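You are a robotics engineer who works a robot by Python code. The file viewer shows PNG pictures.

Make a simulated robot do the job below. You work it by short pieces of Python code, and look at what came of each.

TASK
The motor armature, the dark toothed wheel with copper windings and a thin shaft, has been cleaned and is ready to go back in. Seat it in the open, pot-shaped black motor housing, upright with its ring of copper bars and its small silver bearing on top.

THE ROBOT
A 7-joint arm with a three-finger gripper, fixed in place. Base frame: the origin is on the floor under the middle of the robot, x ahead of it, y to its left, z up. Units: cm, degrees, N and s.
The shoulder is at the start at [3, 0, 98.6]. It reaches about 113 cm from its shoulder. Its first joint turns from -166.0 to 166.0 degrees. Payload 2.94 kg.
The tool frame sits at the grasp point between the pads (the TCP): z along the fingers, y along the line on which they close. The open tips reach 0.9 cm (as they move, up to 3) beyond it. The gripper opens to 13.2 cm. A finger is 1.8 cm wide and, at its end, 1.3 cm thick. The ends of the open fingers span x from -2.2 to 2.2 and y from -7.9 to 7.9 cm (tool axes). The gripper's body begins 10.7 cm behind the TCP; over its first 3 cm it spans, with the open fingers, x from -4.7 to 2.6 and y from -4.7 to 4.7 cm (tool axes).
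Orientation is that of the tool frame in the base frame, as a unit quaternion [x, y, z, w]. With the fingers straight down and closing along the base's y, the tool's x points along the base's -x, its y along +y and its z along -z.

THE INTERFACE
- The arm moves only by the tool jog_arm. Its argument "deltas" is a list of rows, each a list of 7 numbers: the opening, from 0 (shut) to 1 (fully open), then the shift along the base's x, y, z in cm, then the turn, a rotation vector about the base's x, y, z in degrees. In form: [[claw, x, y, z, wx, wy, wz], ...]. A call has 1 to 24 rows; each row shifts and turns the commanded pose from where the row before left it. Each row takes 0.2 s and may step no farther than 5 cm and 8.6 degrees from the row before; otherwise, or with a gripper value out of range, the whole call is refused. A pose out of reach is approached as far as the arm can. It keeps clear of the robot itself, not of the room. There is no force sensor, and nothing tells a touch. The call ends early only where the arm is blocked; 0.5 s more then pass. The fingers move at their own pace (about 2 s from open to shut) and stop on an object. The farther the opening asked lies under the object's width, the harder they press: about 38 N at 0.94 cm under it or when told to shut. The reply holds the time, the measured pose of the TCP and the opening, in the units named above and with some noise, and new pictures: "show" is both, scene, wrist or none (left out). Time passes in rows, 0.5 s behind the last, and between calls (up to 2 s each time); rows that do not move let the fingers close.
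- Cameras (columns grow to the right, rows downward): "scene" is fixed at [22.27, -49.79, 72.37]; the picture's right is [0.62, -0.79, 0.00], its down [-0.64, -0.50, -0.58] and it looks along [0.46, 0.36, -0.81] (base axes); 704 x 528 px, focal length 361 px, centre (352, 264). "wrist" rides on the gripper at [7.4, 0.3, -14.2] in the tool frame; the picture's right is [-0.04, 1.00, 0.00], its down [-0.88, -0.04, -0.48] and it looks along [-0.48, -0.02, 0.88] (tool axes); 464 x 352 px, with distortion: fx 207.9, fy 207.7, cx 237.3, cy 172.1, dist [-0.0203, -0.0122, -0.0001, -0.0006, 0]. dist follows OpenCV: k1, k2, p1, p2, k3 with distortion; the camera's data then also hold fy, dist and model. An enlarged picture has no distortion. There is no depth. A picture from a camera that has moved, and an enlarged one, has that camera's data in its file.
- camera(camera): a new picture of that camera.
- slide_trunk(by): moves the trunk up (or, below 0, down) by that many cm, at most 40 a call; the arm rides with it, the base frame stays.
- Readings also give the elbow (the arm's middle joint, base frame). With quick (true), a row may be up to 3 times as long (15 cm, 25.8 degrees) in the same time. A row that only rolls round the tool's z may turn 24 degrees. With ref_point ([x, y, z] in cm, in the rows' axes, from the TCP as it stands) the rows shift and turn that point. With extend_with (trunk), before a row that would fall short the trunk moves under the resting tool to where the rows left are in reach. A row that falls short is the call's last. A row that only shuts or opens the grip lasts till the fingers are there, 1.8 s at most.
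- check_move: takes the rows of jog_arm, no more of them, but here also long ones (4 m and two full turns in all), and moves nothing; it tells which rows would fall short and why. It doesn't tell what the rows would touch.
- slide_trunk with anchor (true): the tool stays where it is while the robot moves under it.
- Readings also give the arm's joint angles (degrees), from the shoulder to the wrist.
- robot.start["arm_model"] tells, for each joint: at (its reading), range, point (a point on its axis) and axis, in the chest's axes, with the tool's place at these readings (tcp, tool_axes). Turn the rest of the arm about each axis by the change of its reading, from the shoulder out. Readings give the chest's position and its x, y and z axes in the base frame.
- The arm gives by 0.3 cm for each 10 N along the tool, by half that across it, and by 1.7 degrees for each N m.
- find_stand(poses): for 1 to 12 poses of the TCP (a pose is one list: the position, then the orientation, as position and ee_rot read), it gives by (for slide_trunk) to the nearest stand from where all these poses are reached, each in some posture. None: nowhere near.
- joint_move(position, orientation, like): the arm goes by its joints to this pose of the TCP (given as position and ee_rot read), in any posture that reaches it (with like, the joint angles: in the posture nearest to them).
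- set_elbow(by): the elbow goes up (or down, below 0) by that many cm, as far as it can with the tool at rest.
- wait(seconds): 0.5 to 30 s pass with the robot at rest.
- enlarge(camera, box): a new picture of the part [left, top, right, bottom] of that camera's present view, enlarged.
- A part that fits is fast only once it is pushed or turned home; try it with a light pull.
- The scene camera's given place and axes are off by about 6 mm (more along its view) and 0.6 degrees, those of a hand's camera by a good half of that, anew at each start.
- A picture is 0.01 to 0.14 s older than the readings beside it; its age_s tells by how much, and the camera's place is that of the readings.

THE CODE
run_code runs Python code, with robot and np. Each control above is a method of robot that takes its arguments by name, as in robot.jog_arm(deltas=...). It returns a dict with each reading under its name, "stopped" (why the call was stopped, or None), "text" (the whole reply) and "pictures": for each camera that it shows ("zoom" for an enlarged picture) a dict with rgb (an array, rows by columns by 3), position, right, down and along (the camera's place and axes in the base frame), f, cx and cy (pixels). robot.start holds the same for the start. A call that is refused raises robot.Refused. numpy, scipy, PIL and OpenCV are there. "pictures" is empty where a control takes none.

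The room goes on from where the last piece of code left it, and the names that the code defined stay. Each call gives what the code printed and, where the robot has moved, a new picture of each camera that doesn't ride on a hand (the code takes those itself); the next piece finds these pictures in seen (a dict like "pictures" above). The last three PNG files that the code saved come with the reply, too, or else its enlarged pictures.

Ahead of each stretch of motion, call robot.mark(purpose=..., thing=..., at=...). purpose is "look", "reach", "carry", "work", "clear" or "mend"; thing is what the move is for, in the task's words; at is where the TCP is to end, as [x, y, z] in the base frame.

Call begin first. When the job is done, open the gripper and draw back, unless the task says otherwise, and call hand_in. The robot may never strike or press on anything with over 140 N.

Request:
begin()

```text
The code runs in /workdir/runs/start0.
clock: 0.0
position: [55.14, -20.11, 29.64]
ee_rot: [0.0, 1.0, 0.0, 0.0]
grip_width: 13.19
joint angles: [21.2, 81.2, 11.8, 76.7, 0.4, 10.0, -21.7]
elbow: [43.92, -15.78, 96.56]
trunk travel left (down, up): [-5.0, 49.0]
chest position: [0.49, -0.15, 98.53]
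chest axes: [[1.0, 0.0004, -0.0057], [-0.0004, 1.0, 0.0011], [0.0057, -0.0011, 1.0]]
at 0 s; pictures: scene
```

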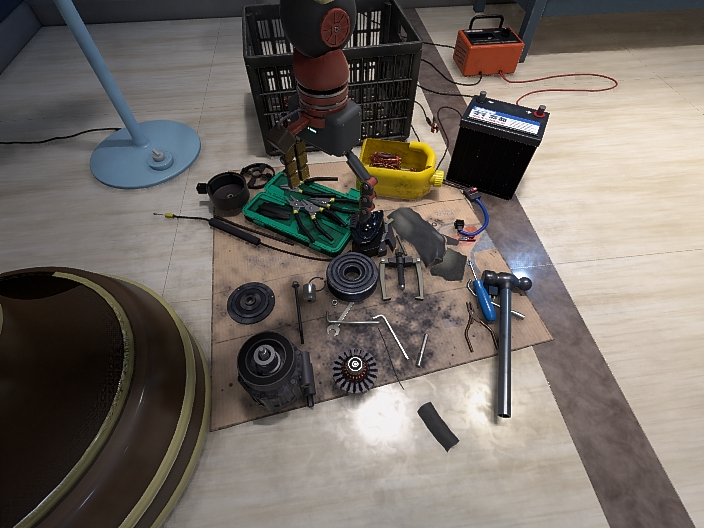

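```python
from PIL import Image
print(robot.start.keys())
print({k:v for k,v in robot.start.items() if k not in('pictures',)})
def save(p,name):
    Image.fromarray(p['rgb']).save(name)
z1=robot.enlarge(camera='scene',box=[220,310,400,430]); 
print(z1['text'])
p=z1['pictures']['zoom']; print({k:v for k,v in p.items() if k!='rgb'},p['rgb'].shape)
save(p,'a.png')
z2=robot.enlarge(camera='scene',box=[180,140,420,320]); save(z2['pictures']['zoom'],'b.png')
w=robot.camera(camera='wrist'); p=w['pictures']['wrist']; print({k:v for k,v in p.items() if k!='rgb'}); save(p,'c.png')
```

```text
dict_keys(['stopped', 'text', 'clock', 'position', 'ee_rot', 'grip_width', 'joint angles', 'elbow', 'trunk travel left (down, up)', 'chest position', 'chest axes', 'pictures', 'arm_model'])
{'stopped': None, 'text': 'clock: 0.0\nposition: [55.14, -20.11, 29.64]\nee_rot: [0.0, 1.0, 0.0, 0.0]\ngrip_width: 13.19\njoint angles: [21.2, 81.2, 11.8, 76.7, 0.4, 10.0, -21.7]\nelbow: [43.92, -15.78, 96.56]\ntrunk travel left (down, up): [-5.0, 49.0]\nchest position: [0.49, -0.15, 98.53]\nchest axes: [[1.0, 0.0004, -0.0057], [-0.0004, 1.0, 0.0011], [0.0057, -0.0011, 1.0]]', 'clock': 0.0, 'position': [55.14, -20.11, 29.64], 'ee_rot': [0.0, 1.0, 0.0, 0.0], 'grip_width': 13.19, 'joint angles': [21.2, 81.2, 11.8, 76.7, 0.4, 10.0, -21.7], 'elbow': [43.92, -15.78, 96.56], 'trunk travel left (down, up)': [-5.0, 49.0], 'chest position': [0.49, -0.15, 98.53], 'chest axes': [[1.0, 0.0004, -0.0057], [-0.0004, 1.0, 0.0011], [0.0057, -0.0011, 1.0]], 'arm_model': {'at': [21.22, 81.23, 11.81, 76.68, 0.43, 10.04, -21.66], 'range': [[-164.0, 164.0], [-84.0, 118.0], [-26.0, 95.0], [2.0, 147.0], [-164.0, 164.0], [-115.0, 115.0], [-172.0, 172.0]], 'point': [[2.54, 0.09, -17.68], [2.44, 0.11, 0.12], [23.02, -7.89, 3.66], [43.66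, -15.9, -1.55], [49.74, -18.25, -13.77], [54.57, -20.09, -41.36], [54.64, -20.1, -48.36]], 'axis': [[0.0057, -0.0011, -1.0], [0.362, 0.9322, 0.0011], [0.362, 0.9322, 0.0011], [0.362, 0.9322, 0.0011], [0.1721, -0.0657, -0.9829], [0.3688, 0.9295, 0.0024], [0.0102, -0.0014, -0.9999]], 'slides': [False, False, False, False, False, False, False], 'tcp': [54.84, -20.13, -68.16], 'tool_axes': [[-0.9999, -0.0004, -0.0102], [-0.0004, 1.0, -0.0014], [0.0102, -0.0014, -0.9999]]}}
3.91 times; it has an f, cx and cy of its own
{'position': array([ 22.27, -49.79,  72.37]), 'right': array([ 0.6153, -0.7883,  0.    ]), 'down': array([-0.6404, -0.4998, -0.5831]), 'along': array([ 0.4597,  0.3588, -0.8124]), 'f': 1412.3, 'cx': 516.3, 'cy': -150.6, 'age_s': 0.068} (528, 704, 3)
{'position': array([ 47.83, -19.9 ,  43.76]), 'right': array([0.042 , 0.9991, 0.0011]), 'down': array([ 0.88  , -0.0376,  0.4734]), 'along': array([ 0.473 , -0.0191, -0.8808]), 'f': 207.9, 'cx': 237.3, 'cy': 172.1, 'fy': 207.7, 'dist': array([-0.0203, -0.0122, -0.0001, -0.0006,  0.    ]), 'model': 'radial', 'age_s': 0.089}
at 0 s; pictures: a.png, b.png, c.png
```

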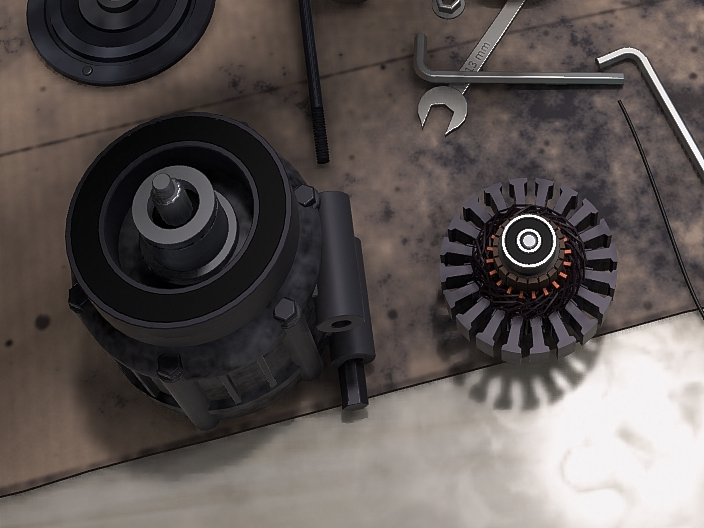

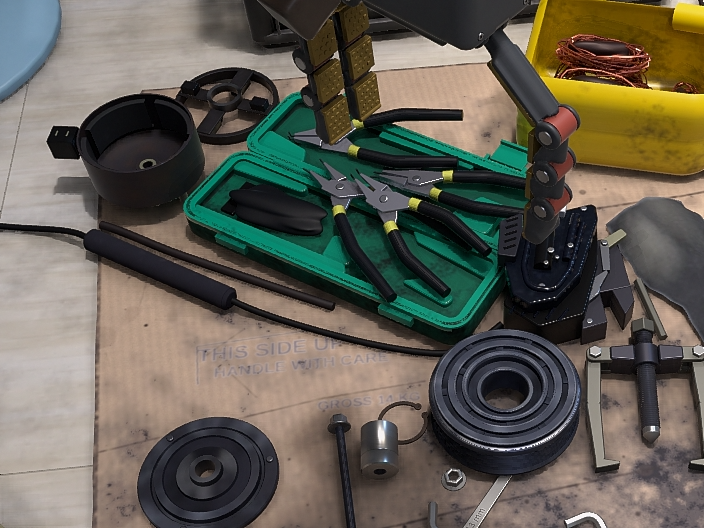

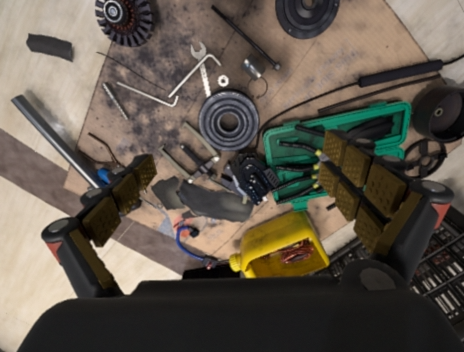

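```python
zs_arm=robot.enlarge(camera='scene',box=[315,335,395,405])['pictures']['zoom']; save(zs_arm,'a.png')
zs_h=robot.enlarge(camera='scene',box=[188,158,268,228])['pictures']['zoom']; save(zs_h,'b.png')
zw_arm=robot.enlarge(camera='wrist',box=[80,0,170,68])['pictures']['zoom']; save(zw_arm,'c.png')
for p in (zs_arm,zs_h,zw_arm): print({k:v for k,v in p.items() if k!='rgb'},p['rgb'].shape)
```

```text
{'position': array([ 22.27, -49.79,  72.37]), 'right': array([ 0.6153, -0.7883,  0.    ]), 'down': array([-0.6404, -0.4998, -0.5831]), 'along': array([ 0.4597,  0.3588, -0.8124]), 'f': 2723.7, 'cx': 329.4, 'cy': -535.5, 'age_s': 0.068} (528, 704, 3)
{'position': array([ 22.27, -49.79,  72.37]), 'right': array([ 0.6153, -0.7883,  0.    ]), 'down': array([-0.6404, -0.4998, -0.5831]), 'along': array([ 0.4597,  0.3588, -0.8124]), 'f': 2723.7, 'cx': 1287.3, 'cy': 799.5, 'age_s': 0.068} (528, 704, 3)
{'position': array([ 47.83, -19.9 ,  43.76]), 'right': array([0.042 , 0.9991, 0.0011]), 'down': array([ 0.88  , -0.0376,  0.4734]), 'along': array([ 0.473 , -0.0191, -0.8808]), 'f': 964.9, 'cx': 773.5, 'cy': 842.2, 'age_s': 0.089} (354, 464, 3)
at 0 s; pictures: a.png, b.png, c.png
```

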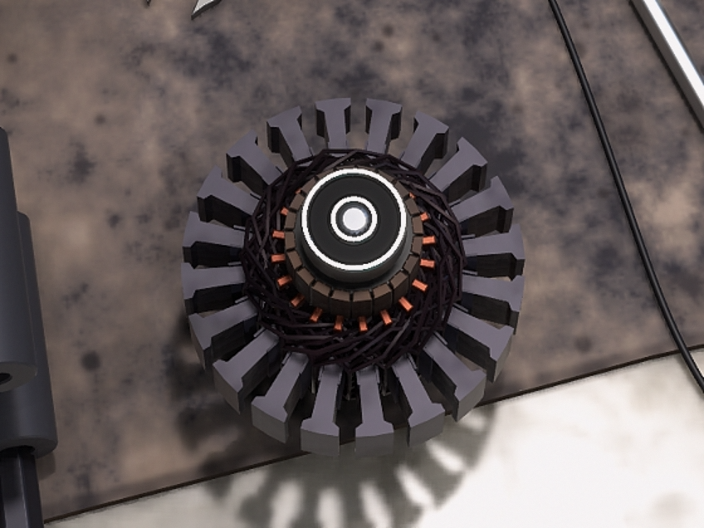

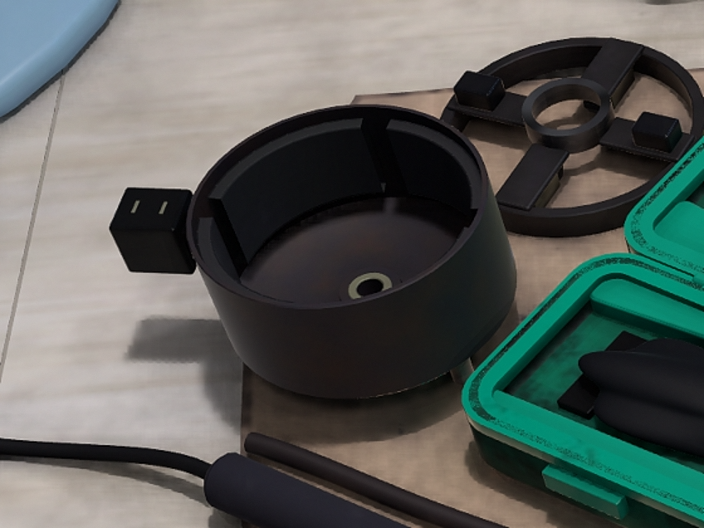

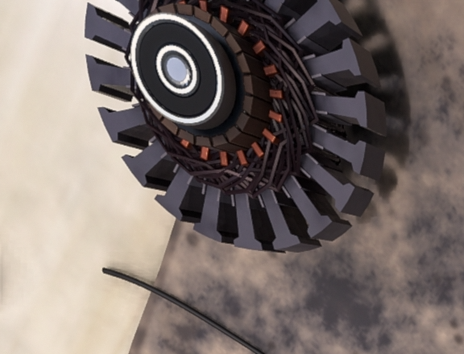

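```python
import cv2
def ray(p,u,v):
    if 'dist' in p and p.get('dist') is not None and np.any(p['dist']):
        K=np.array([[p['f'],0,p['cx']],[0,p.get('fy',p['f']),p['cy']],[0,0,1]])
        x,y=cv2.undistortPoints(np.array([[[u,v]]],float),K,np.array(p['dist']))[0,0]
    else:
        x=(u-p['cx'])/p['f']; y=(v-p['cy'])/p.get('fy',p['f'])
    d=x*np.array(p['right'])+y*np.array(p['down'])+np.array(p['along'])
    return np.array(p['position'],float),d/np.linalg.norm(d)
def tri(*rs):
    A=np.zeros((3,3));b=np.zeros(3)
    for o,d in rs:
        M=np.eye(3)-np.outer(d,d);A+=M;b+=M@o
    X=np.linalg.solve(A,b)
    return X,[np.linalg.norm(np.cross(X-o,d)) for o,d in rs]
def onz(p,u,v,z):
    o,d=ray(p,u,v); return o+d*(z-o[2])/d[2]
def proj(p,X):
    X=np.atleast_2d(X)-np.array(p['position'])
    x=X@p['right'];y=X@p['down'];z=X@p['along']
    x=x/z;y=y/z
    if 'dist' in p:
        k1,k2,p1,p2,k3=p['dist'];r2=x*x+y*y;s=1+k1*r2+k2*r2**2+k3*r2**3
        x,y=x*s+2*p1*x*y+p2*(r2+2*x*x),y*s+p1*(r2+2*y*y)+2*p2*x*y
    return np.stack([x*p['f']+p['cx'],y*p.get('fy',p['f'])+p['cy']],1)
print(tri(ray(zs_arm,353.5,218.5),ray(zw_arm,176.5,68)))
zw_h=robot.enlarge(camera='wrist',box=[384,70,464,150])['pictures']['zoom']; save(zw_h,'a.png')
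zw_m=robot.enlarge(camera='wrist',box=[150,0,350,150])['pictures']['zoom']; save(zw_m,'b.png')
zs_m=robot.enlarge(camera='scene',box=[220,240,400,375])['pictures']['zoom']; save(zs_m,'c.png')
```

```text
(array([ 40.80825005, -36.14349102,   9.89962698]), [np.float64(0.08543414379027091), np.float64(0.08543414379026323)])
at 0 s; pictures: a.png, b.png, c.png
```

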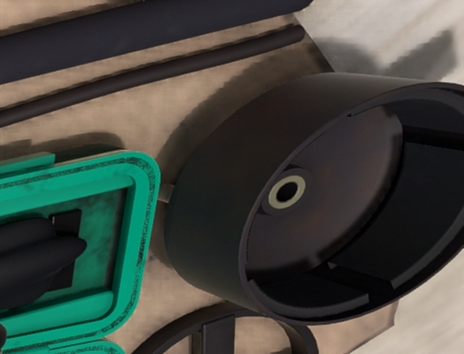

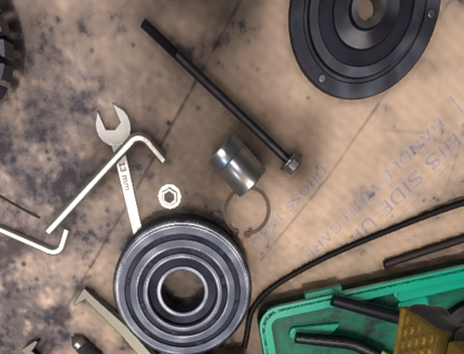

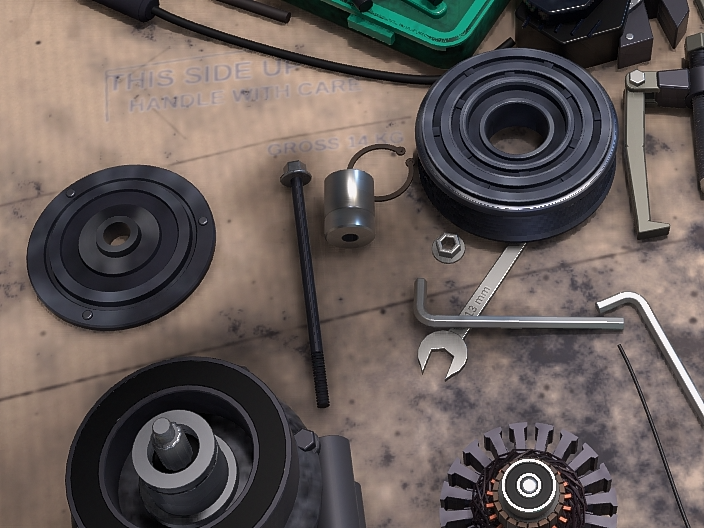

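```python
print('bush',tri(ray(zs_h,370,287),ray(zw_h,286.5,191.5)))
from scipy.optimize import least_squares
def fitcircle(obs,x0):
    # obs: list of (pic, pts) ; horizontal circle cx,cy,z,r
    def res(x):
        out=[]
        for p,pts in obs:
            for u,v in pts:
                P=onz(p,u,v,x[2]); out.append(np.hypot(P[0]-x[0],P[1]-x[1])-x[3])
        return np.array(out)
    s=least_squares(res,x0); return s.x,np.round(s.fun,2)
def big(p,name,k=2,box=None):
    im=Image.fromarray(p['rgb'])
    a=np.array(im).astype(float)/255
    a=(a**0.55*255).astype(np.uint8)
    im=Image.fromarray(a)
    if box: im=im.crop(box)
    im.resize((im.width*k,im.height*k),Image.BICUBIC).save(name)
big(zs_h,'a.png',3,(100,70,540,440)); big(zw_h,'b.png',3,(130,50,464,354)); big(zs_arm,'c.png',3,(160,80,540,470))
```

```text
bush (array([56.86090674, 16.50516384,  7.03831097]), [np.float64(0.3461547779849568), np.float64(0.3461547779849618)])
at 0 s; pictures: a.png, b.png, c.png
```

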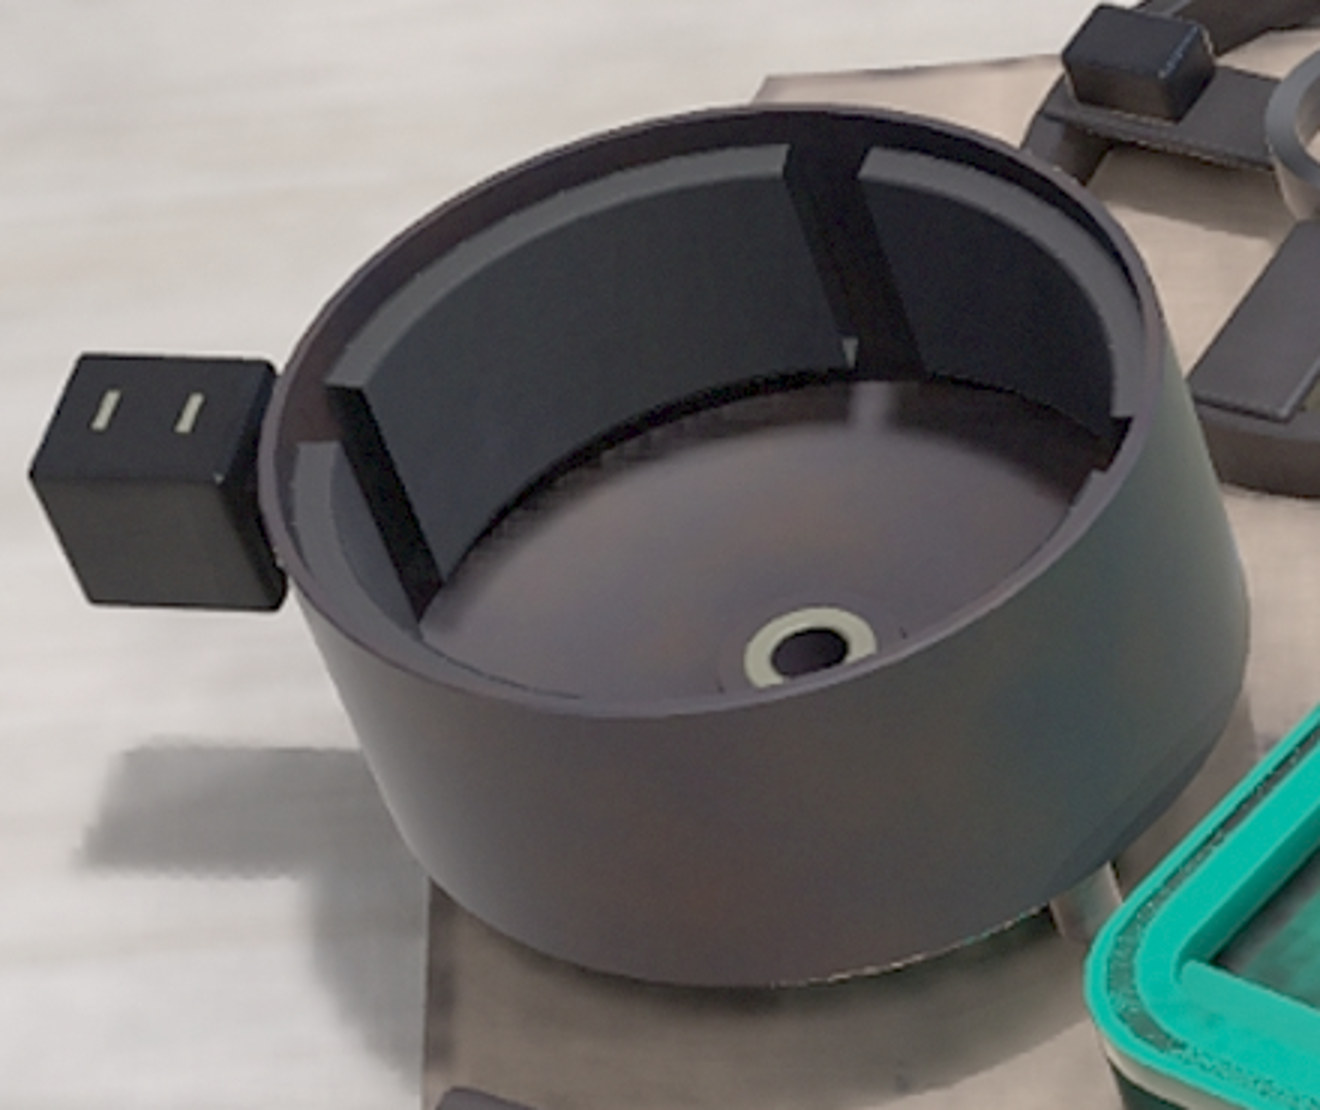

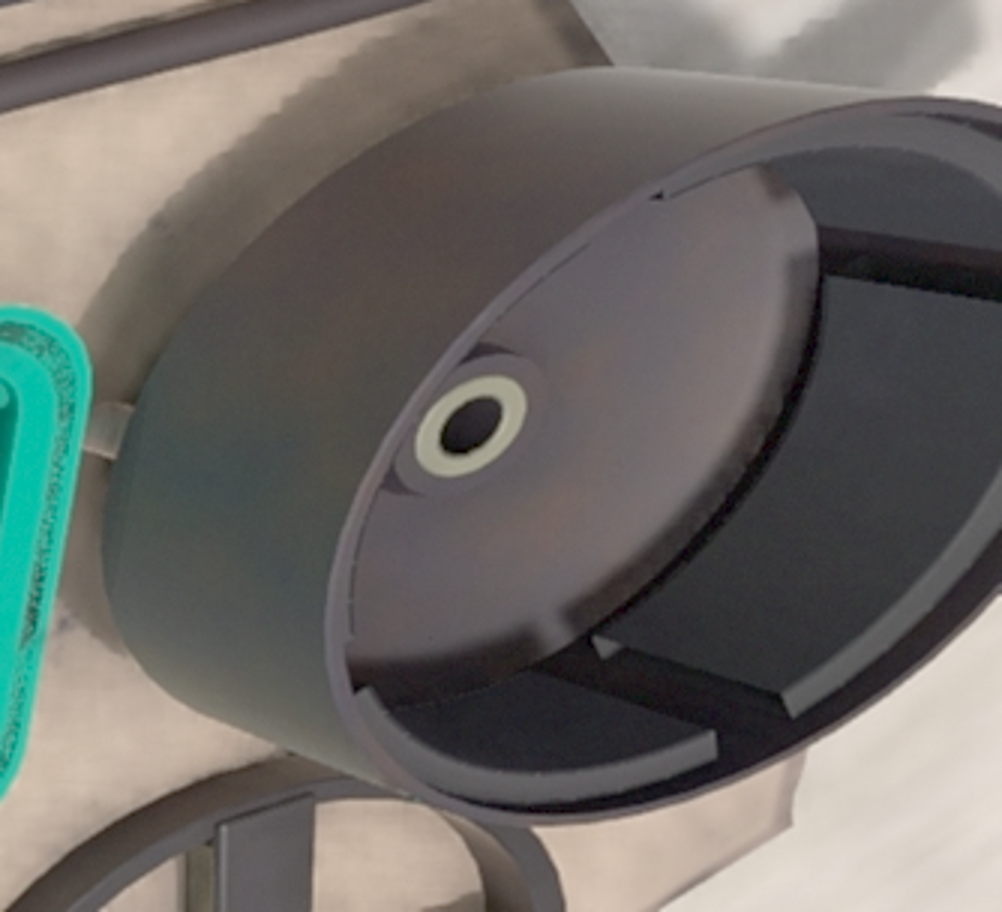

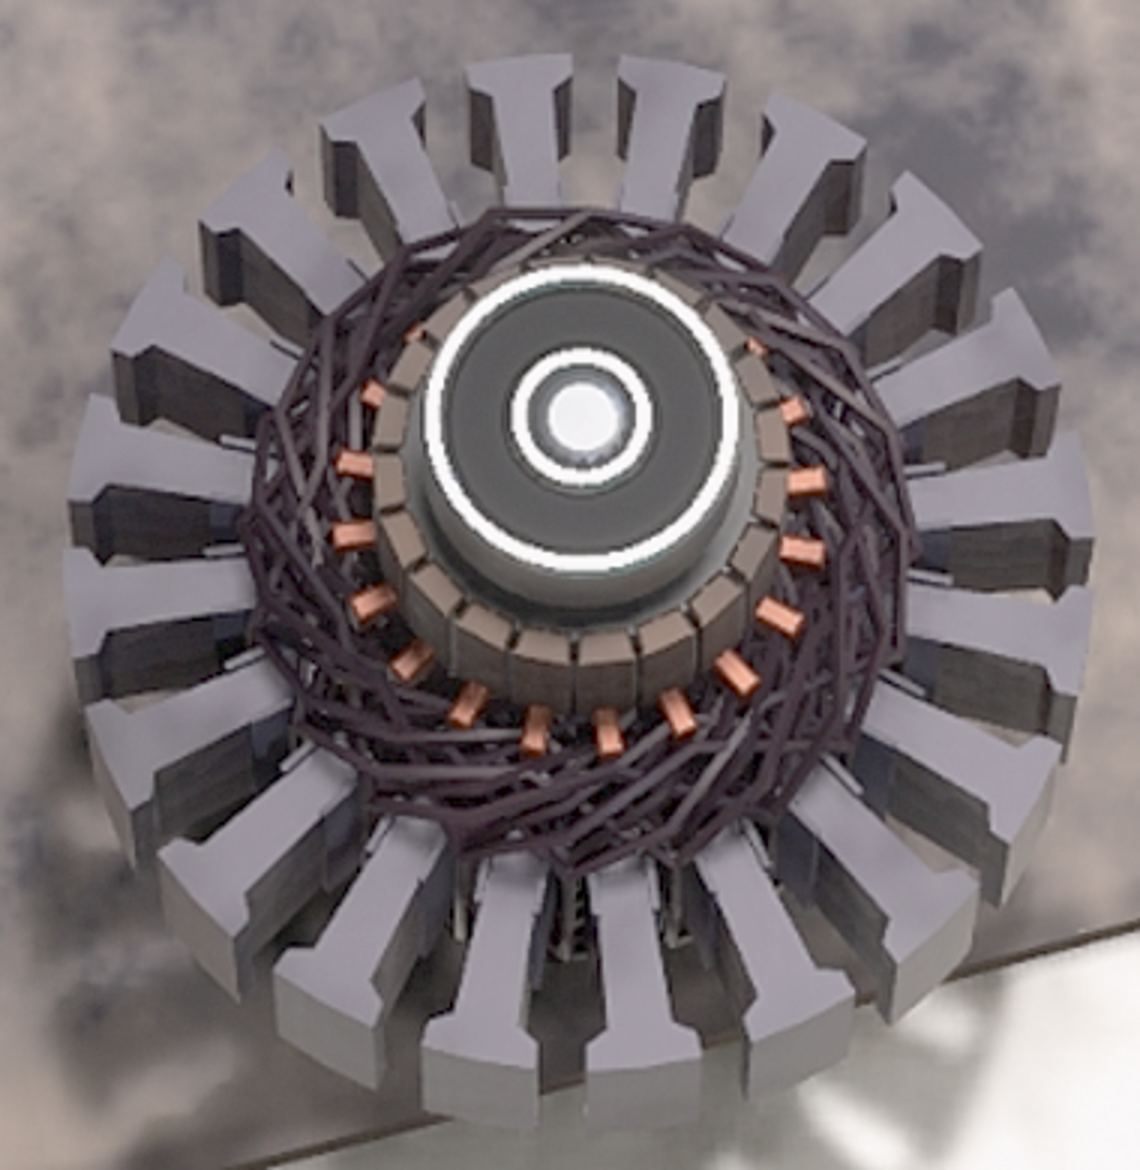

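```python
def fromc(pts,off,k=3): return [((u+.5)/k-.5+off[0],(v+.5)/k-.5+off[1]) for u,v in pts]
rim_s=fromc([(258,460),(275,380),(330,290),(430,205),(560,140),(700,108),(800,103),(900,115),(1000,148),(1090,205),(1150,290),(1163,370),(1140,460),(1080,540),(980,620),(860,680),(740,710),(620,717),(500,700),(380,655),(290,570)],(100,70))
rim_w=fromc([(325,640),(335,560),(375,460),(450,355),(540,262),(640,190),(760,130),(900,97),(990,103),(345,725),(400,785),(480,818),(560,826),(680,805),(800,752),(900,680),(990,595)],(130,50))
print(fitcircle([(zs_h,rim_s),(zw_h,rim_w)],[56,16,10,5]))
for z in (6,8,10,12):
    for p,pts in ((zs_h,rim_s),(zw_h,rim_w)):
        P=np.array([onz(p,u,v,z) for u,v in pts])
        s=least_squares(lambda x:np.hypot(P[:,0]-x[0],P[:,1]-x[1])-x[2],[56,16,5]); print(z,s.x.round(2),np.std(s.fun).round(3))
# armature
tt=fromc([(470,62),(570,53),(620,55),(722,72),(772,95),(866,142),(908,172),(982,245),(1010,288),(1060,385),(1078,432),(1095,535),(1093,588),(1078,695),(1062,745),(1008,843),(978,878),(893,945),(853,975),(750,1020),(700,1047),(588,1062),(538,1062),(425,1040),(378,1025),(275,972),(235,937),(160,850),(132,808),(86,705),(75,655),(63,550),(68,498),(90,396),(112,350),(168,260),(200,222),(280,150),(322,120),(415,78)],(160,80))
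for z in (4,5,6,7):
    P=np.array([onz(zs_arm,u,v,z) for u,v in tt])
    s=least_squares(lambda x:np.hypot(P[:,0]-x[0],P[:,1]-x[1])-x[2],[41,-36,4]); print('teeth',z,s.x.round(2),np.std(s.fun).round(3))
bb=fromc([(422,418),(740,418),(581,264),(581,572)],(160,80))
print([onz(zs_arm,u,v,9.8).round(2) for u,v in bb])
```

```text
(array([56.40705746, 15.69185124, 11.68829017,  4.78904372]), array([ 0.27,  0.36,  0.47,  0.51,  0.53,  0.42,  0.32,  0.18,  0.03,
       -0.09, -0.18, -0.23, -0.24, -0.28, -0.27, -0.2 , -0.18, -0.17,
       -0.15, -0.03,  0.1 ,  0.5 ,  0.5 ,  0.44,  0.29,  0.18,  0.02,
       -0.16, -0.4 , -0.58,  0.44,  0.28,  0.09, -0.06, -0.3 , -0.56,
       -0.85, -1.03]))
6 [59.61 22.25  5.3 ] 0.071
6 [58.15 21.07  5.26] 0.039
8 [58.48 20.08  5.14] 0.069
8 [57.61 18.9   4.98] 0.037
10 [57.36 17.91  4.98] 0.067
10 [57.06 16.73  4.7 ] 0.035
12 [56.23 15.74  4.82] 0.065
12 [56.51 14.56  4.42] 0.033
teeth 4 [ 41.61 -35.44   4.37] 0.033
teeth 5 [ 41.33 -35.65   4.3 ] 0.033
teeth 6 [ 41.05 -35.86   4.24] 0.032
teeth 7 [ 40.77 -36.07   4.18] 0.032
[array([ 39.98, -35.09,   9.8 ]), array([ 41.52, -37.06,   9.8 ]), array([ 41.75, -35.31,   9.8 ]), array([ 39.78, -36.83,   9.8 ])]
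at 0 s; pictures: none, as the robot has not moved
```

```python
zs_g=robot.enlarge(camera='scene',box=[255,100,405,230])['pictures']['zoom']; big(zs_g,'a.png',2)
zw_g1=robot.enlarge(camera='wrist',box=[30,140,190,300])['pictures']['zoom']; big(zw_g1,'b.png',2)
zw_g2=robot.enlarge(camera='wrist',box=[300,120,464,290])['pictures']['zoom']; big(zw_g2,'c.png',2)
# tiles
S_t=[robot.enlarge(camera='scene',box=[x,y,x+176,y+132])['pictures']['zoom'] for x in (140,290,440) for y in (130,240,350)]
def wtiles():
    return [robot.enlarge(camera='wrist',box=[x,y,x+156,y+118])['pictures']['zoom'] for x in (0,103,206,308) for y in (0,85,170)]
W0=wtiles()
r0=robot.start
```

```text
at 0 s; pictures: a.png, b.png, c.png
```

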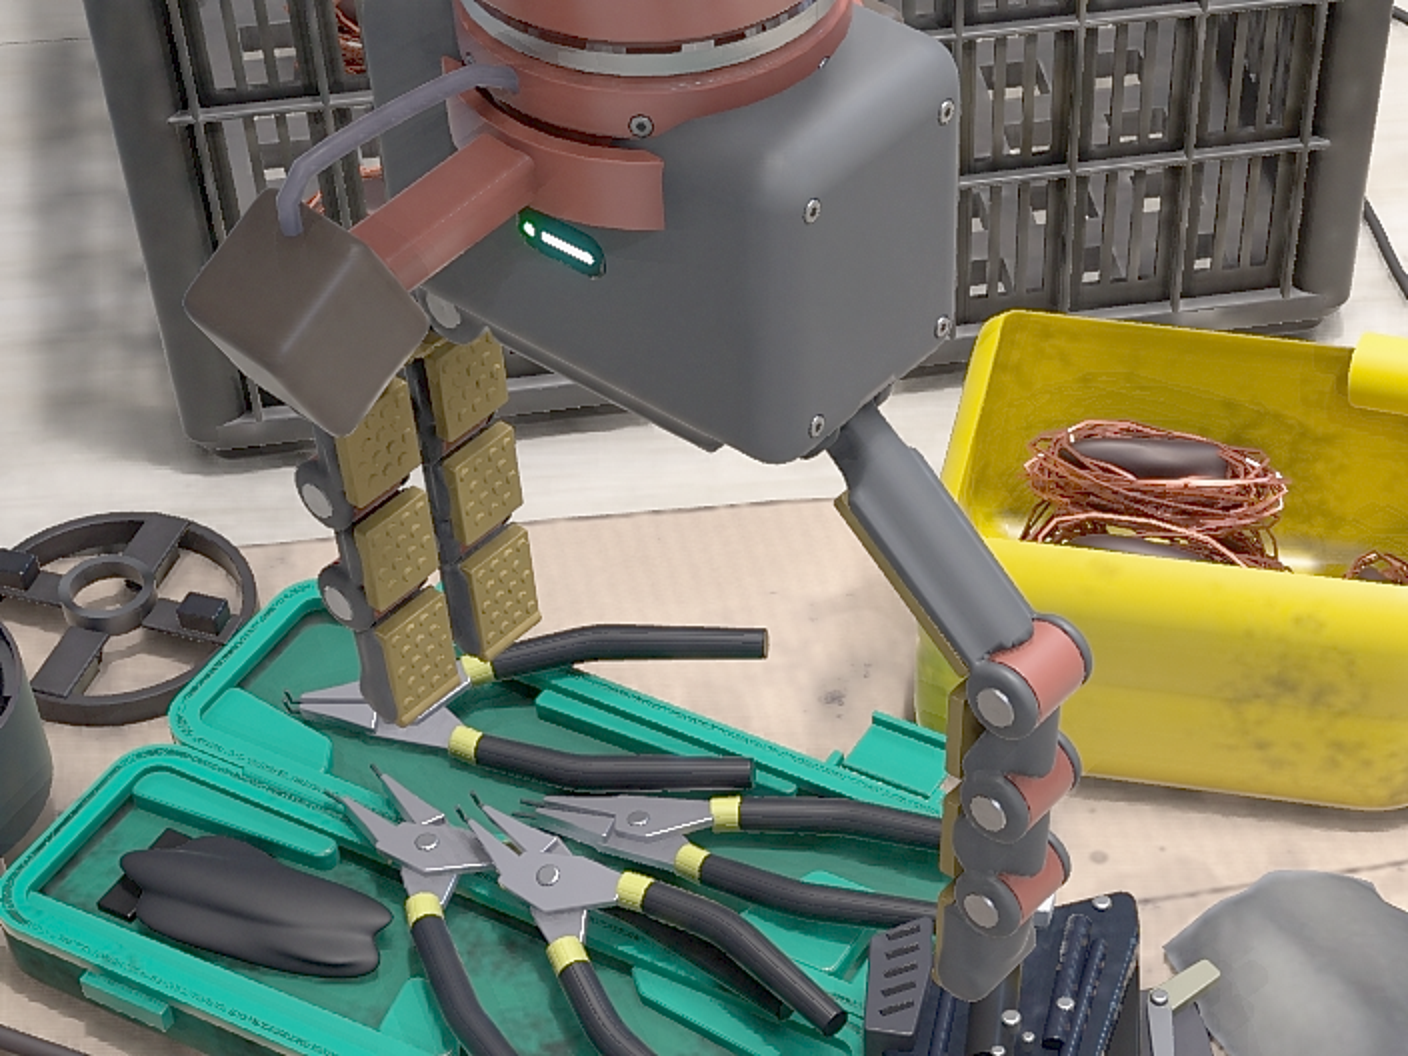

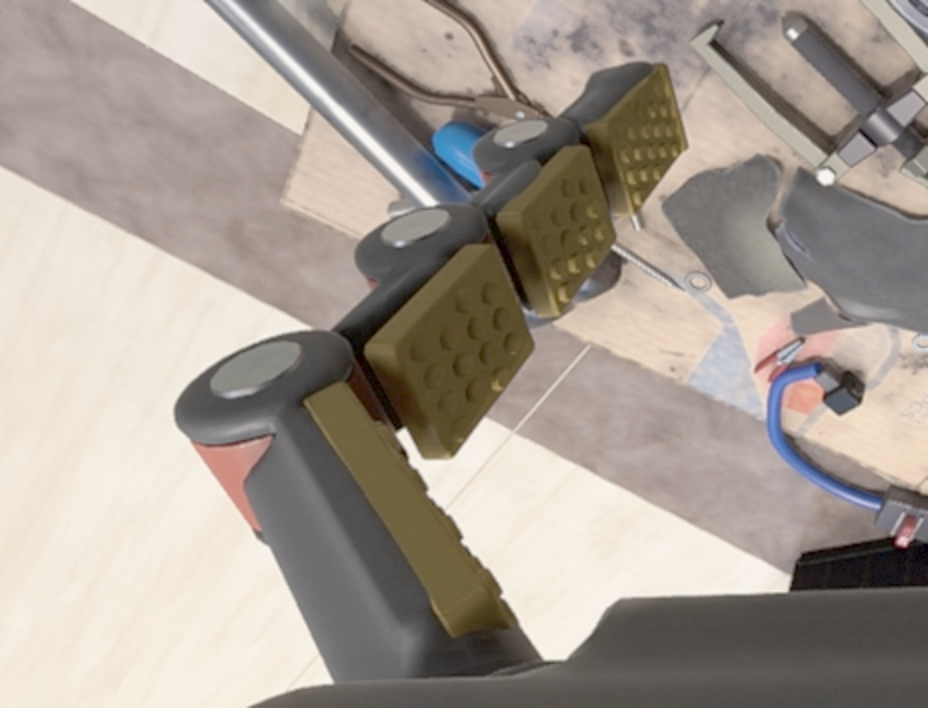

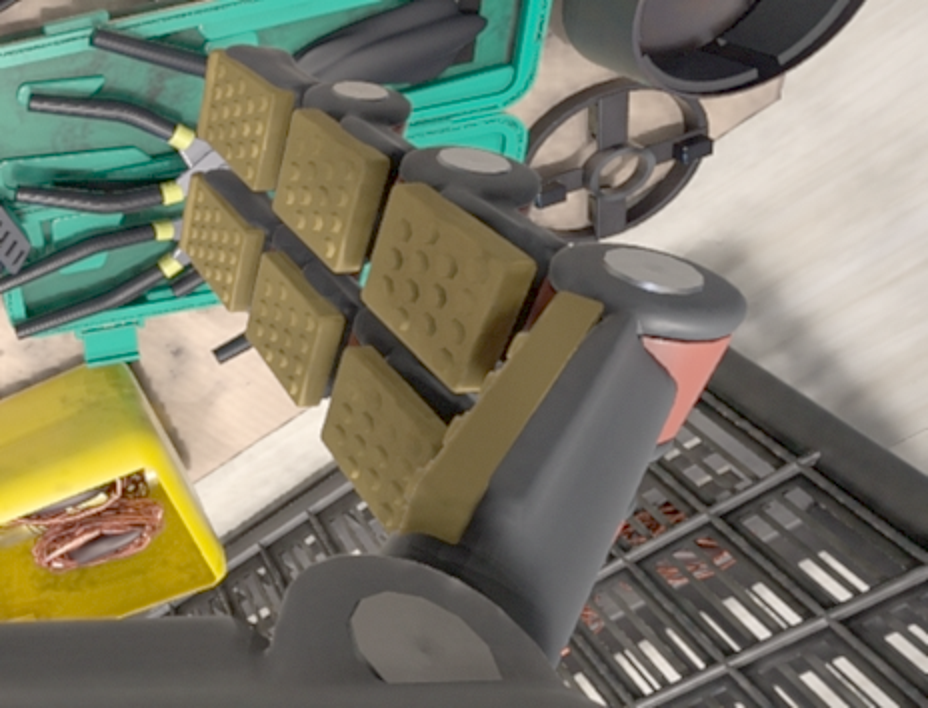

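```python
def ortho(tiles,z,x0=25,x1=90,y0=-60,y1=30,res=0.05):
    xs=np.arange(x0,x1,res);ys=np.arange(y0,y1,res)
    X,Y=np.meshgrid(xs,ys,indexing='ij')
    P=np.stack([X.ravel(),Y.ravel(),np.full(X.size,z)],1)
    out=np.zeros(X.shape+(3,),np.uint8);best=np.full(X.shape,-1e9)
    for p in tiles:
        uv=proj(p,P).astype(np.float32);u=uv[:,0].reshape(X.shape);v=uv[:,1].reshape(X.shape)
        h,w=p['rgb'].shape[:2]
        m=np.minimum(np.minimum(u,w-1-u),np.minimum(v,h-1-v))
        m[((P-p['position'])@p['along']).reshape(X.shape)<=0]=-1
        im=cv2.remap(p['rgb'],u,v,cv2.INTER_LINEAR)
        s=(m>0)&(m>best);out[s]=im[s];best[s]=m[s]
    return out
Os=ortho(S_t,0.3);Ow=ortho(W0,0.3)
Image.fromarray(Os[::-1,::-1]).save('a.png');Image.fromarray(Ow[::-1,::-1]).save('b.png')
```

```text
at 0 s; pictures: a.png, b.png
```

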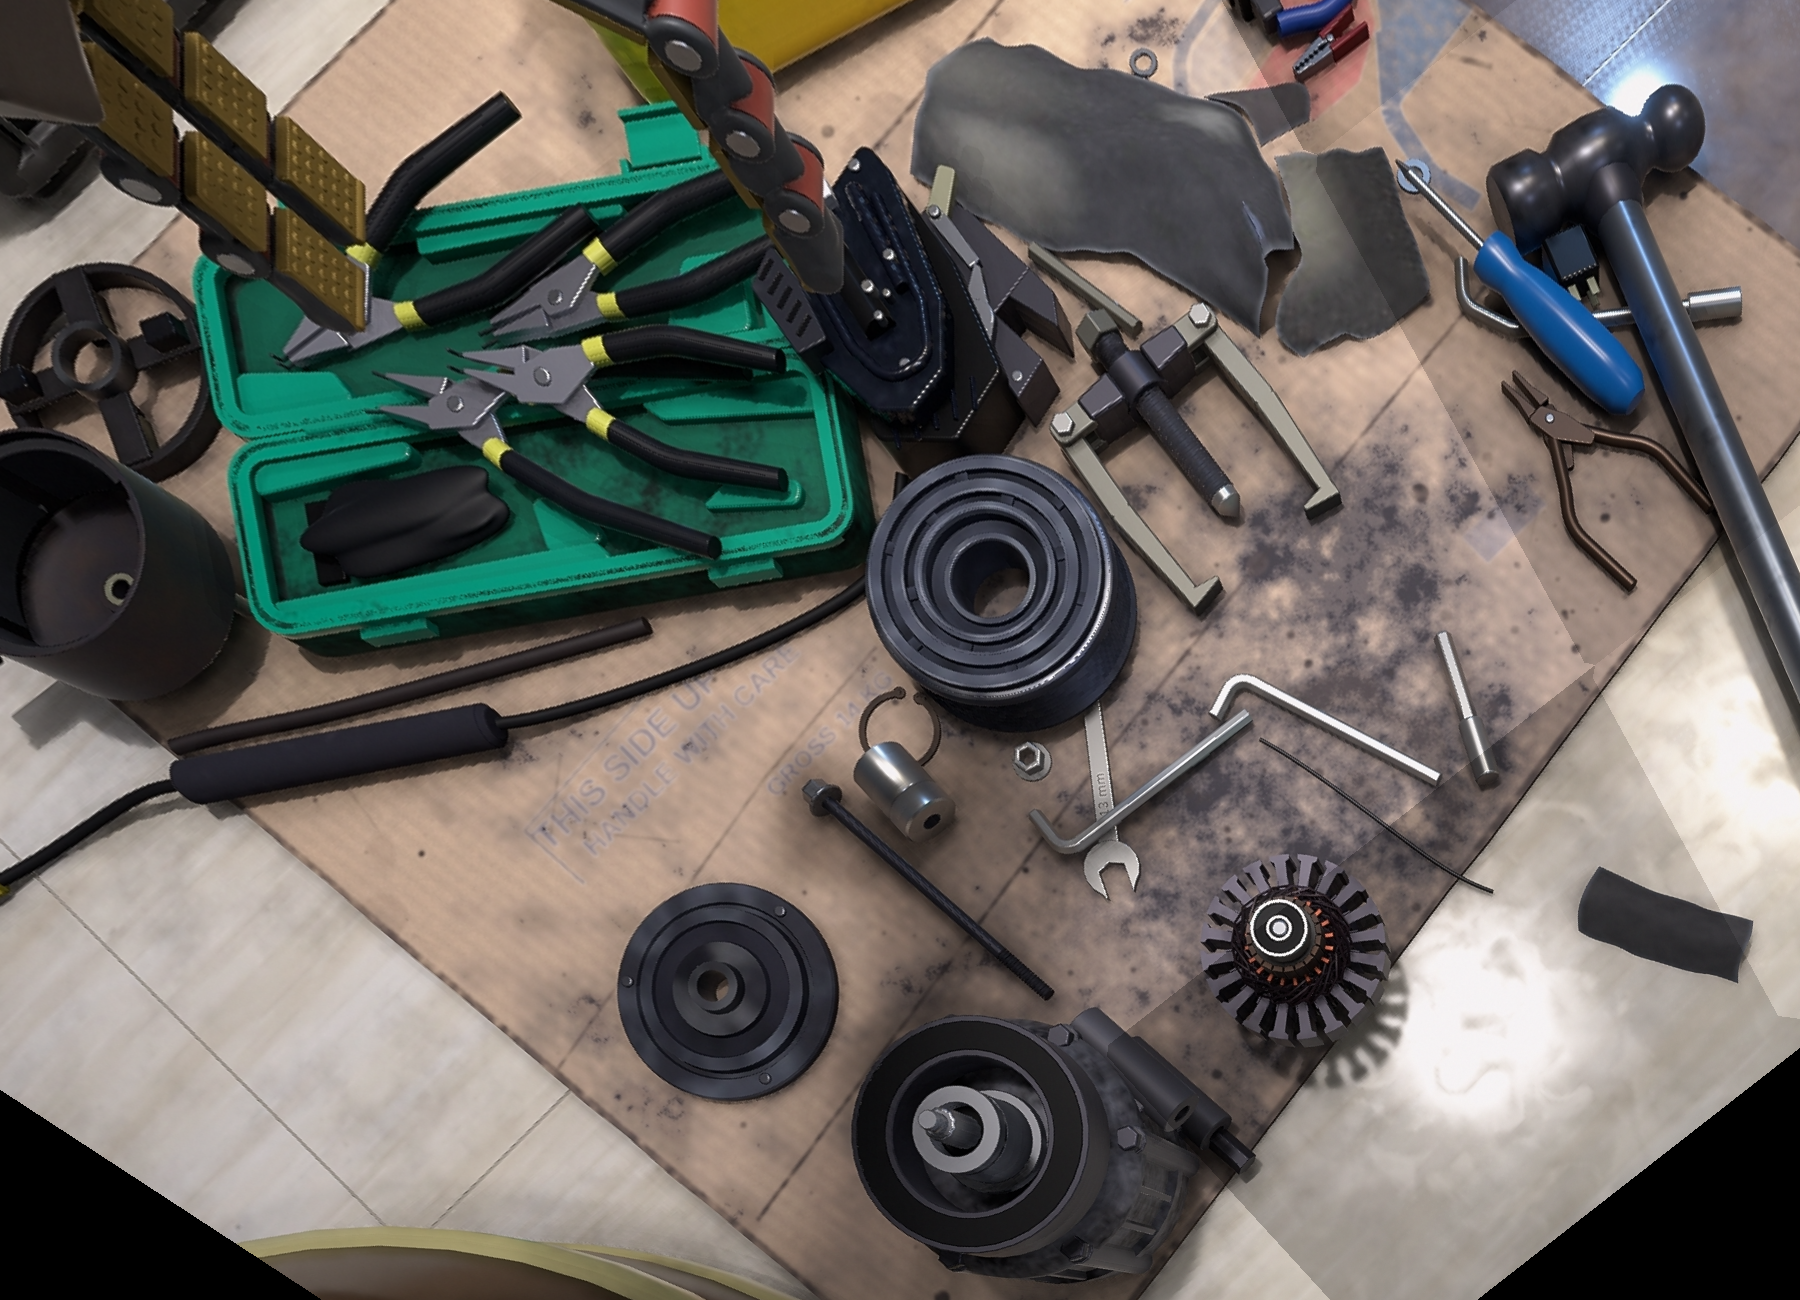

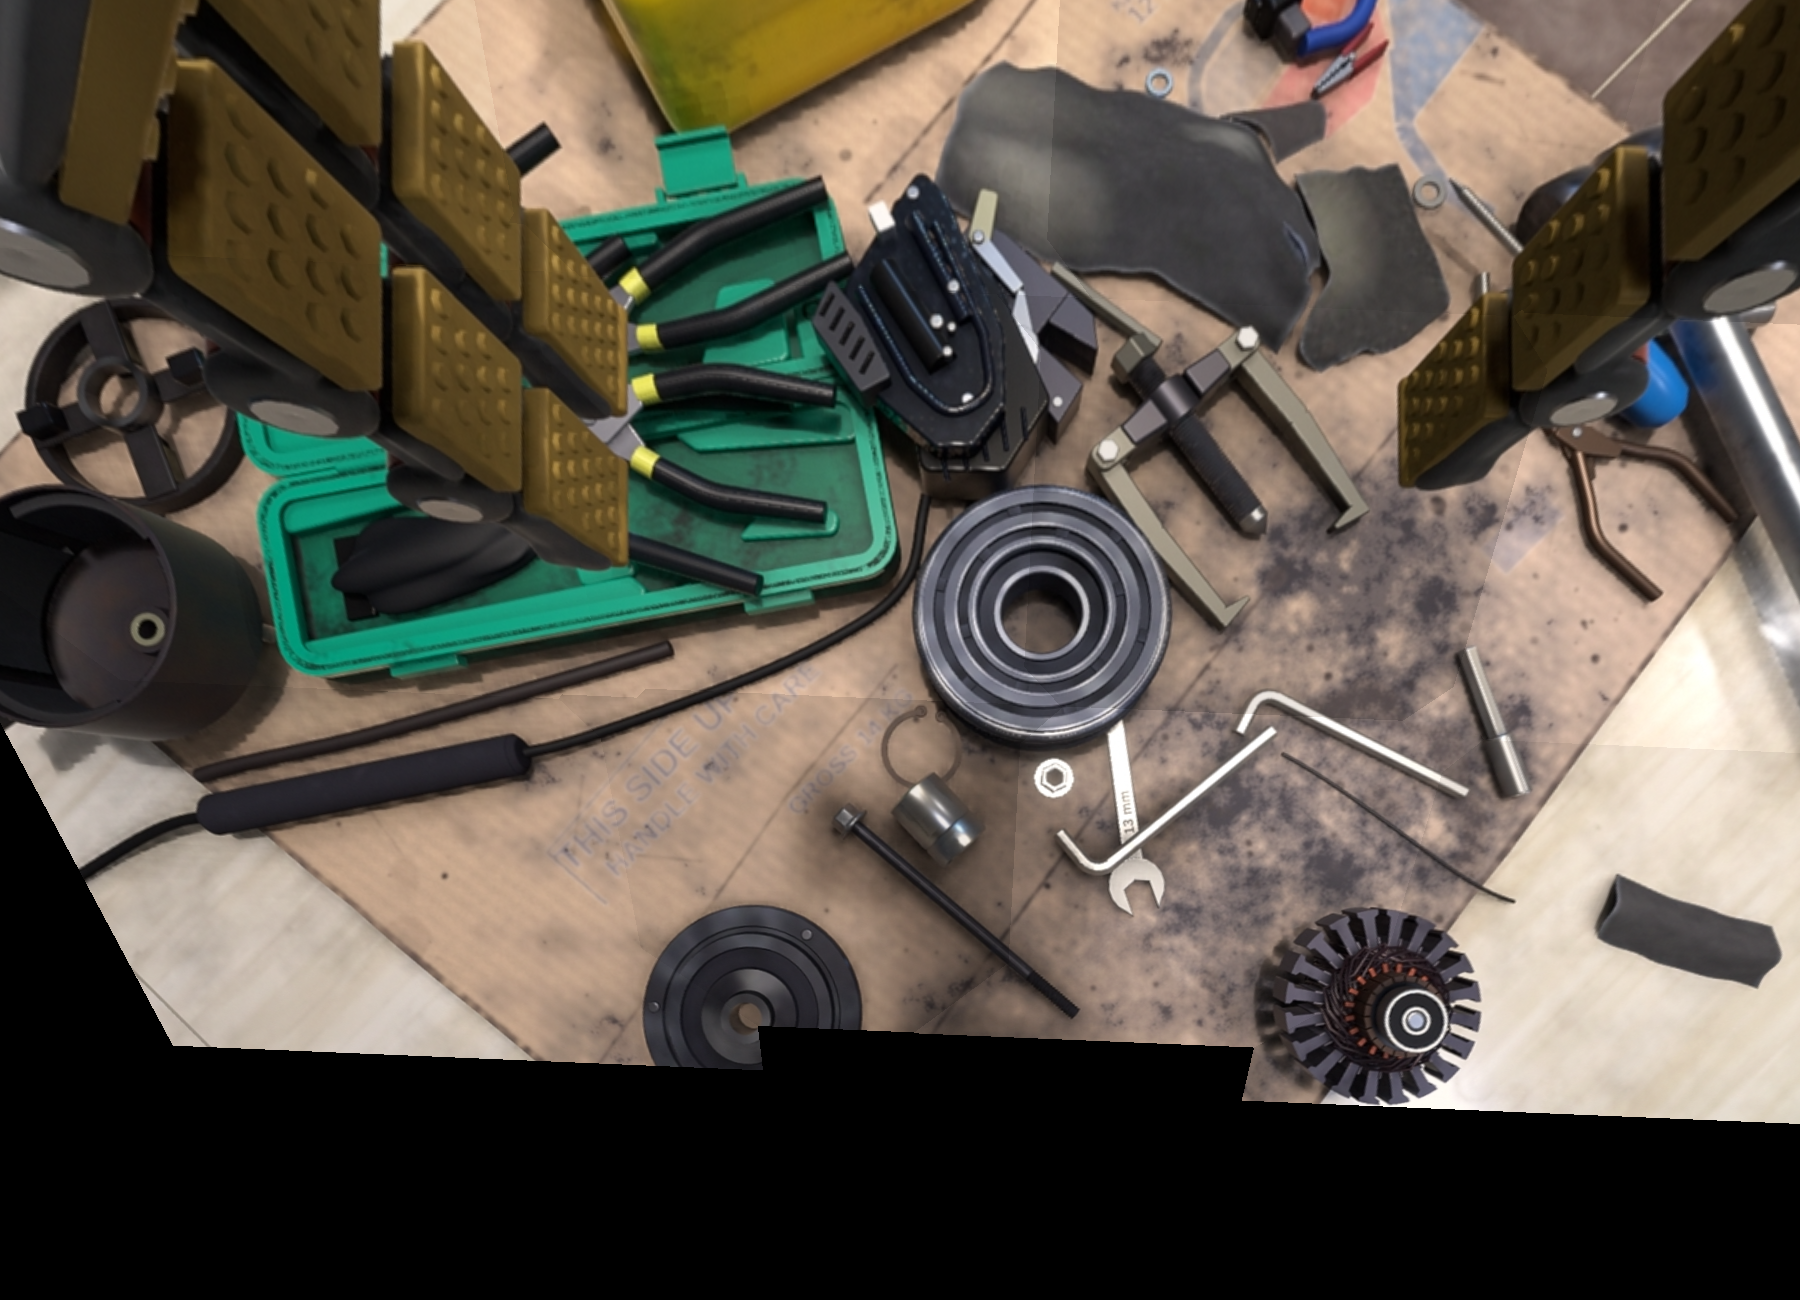

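```python
for p in W0[:5]: print(p['position'],p['along'],p['right'])
rr=robot.camera(camera='wrist'); print(rr['text']); print(rr.keys())
def hp(O):
    g=cv2.cvtColor(O,cv2.COLOR_RGB2GRAY).astype(np.float32)
    g=np.log(g+10); return cv2.GaussianBlur(g,(0,0),1.2)-cv2.GaussianBlur(g,(0,0),9)
def match(OA,OB,step=24,h=24,s=45,thr=0.8,x0=25,y0=-60,res=0.05):
    A=hp(OA);B=hp(OB);out=[]
    def card(O):
        f=cv2.GaussianBlur(O,(0,0),1).astype(float)
        return (f.sum(2)>130)
    ca=card(OA);cb=card(OB)
    for i in range(h+s,A.shape[0]-h-s,step):
        for j in range(h+s,A.shape[1]-h-s,step):
            if ca[i-h:i+h+1,j-h:j+h+1].mean()<0.97: continue
            T=A[i-h:i+h+1,j-h:j+h+1]
            gy,gx=np.gradient(T);ev=np.linalg.eigvalsh([[np.mean(gx*gx),np.mean(gx*gy)],[np.mean(gx*gy),np.mean(gy*gy)]])
            if ev[0]<1e-5 or ev[0]/ev[1]<0.25: continue
            R=cv2.matchTemplate(B[i-h-s:i+h+s+1,j-h-s:j+h+s+1],T,cv2.TM_CCOEFF_NORMED)
            a,b=np.unravel_index(R.argmax(),R.shape)
            if R[a,b]<thr or a in(0,2*s) or b in (0,2*s): continue
            da=.5*(R[a-1,b]-R[a+1,b])/(R[a-1,b]-2*R[a,b]+R[a+1,b]);db=.5*(R[a,b-1]-R[a,b+1])/(R[a,b-1]-2*R[a,b]+R[a,b+1])
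            out.append([x0+i*res,y0+j*res,x0+(i+a+da-s)*res,y0+(j+b+db-s)*res,R[a,b]])
    return np.array(out)
M0=match(Os,Ow);print(len(M0))
vis=Os.copy()
for m in M0:
    a=(int((m[1]+60)/.05),int((m[0]-25)/.05));b=(int((m[3]+60)/.05),int((m[2]-25)/.05))
    cv2.line(vis,a,b,(255,0,0),2);cv2.circle(vis,a,3,(0,255,0),-1)
Image.fromarray(vis[::-1,::-1]).save('a.png')
```

```text
[ 47.83 -19.9   43.76] [ 0.473  -0.0191 -0.8808] [0.042  0.9991 0.0011]
[ 47.83 -19.9   43.76] [ 0.473  -0.0191 -0.8808] [0.042  0.9991 0.0011]
[ 47.83 -19.9   43.76] [ 0.473  -0.0191 -0.8808] [0.042  0.9991 0.0011]
[ 47.83 -19.9   43.76] [ 0.473  -0.0191 -0.8808] [0.042  0.9991 0.0011]
[ 47.83 -19.9   43.76] [ 0.473  -0.0191 -0.8808] [0.042  0.9991 0.0011]
taken
dict_keys(['stopped', 'text', 'taken', 'pictures'])
379
at 0 s; pictures: a.png
```

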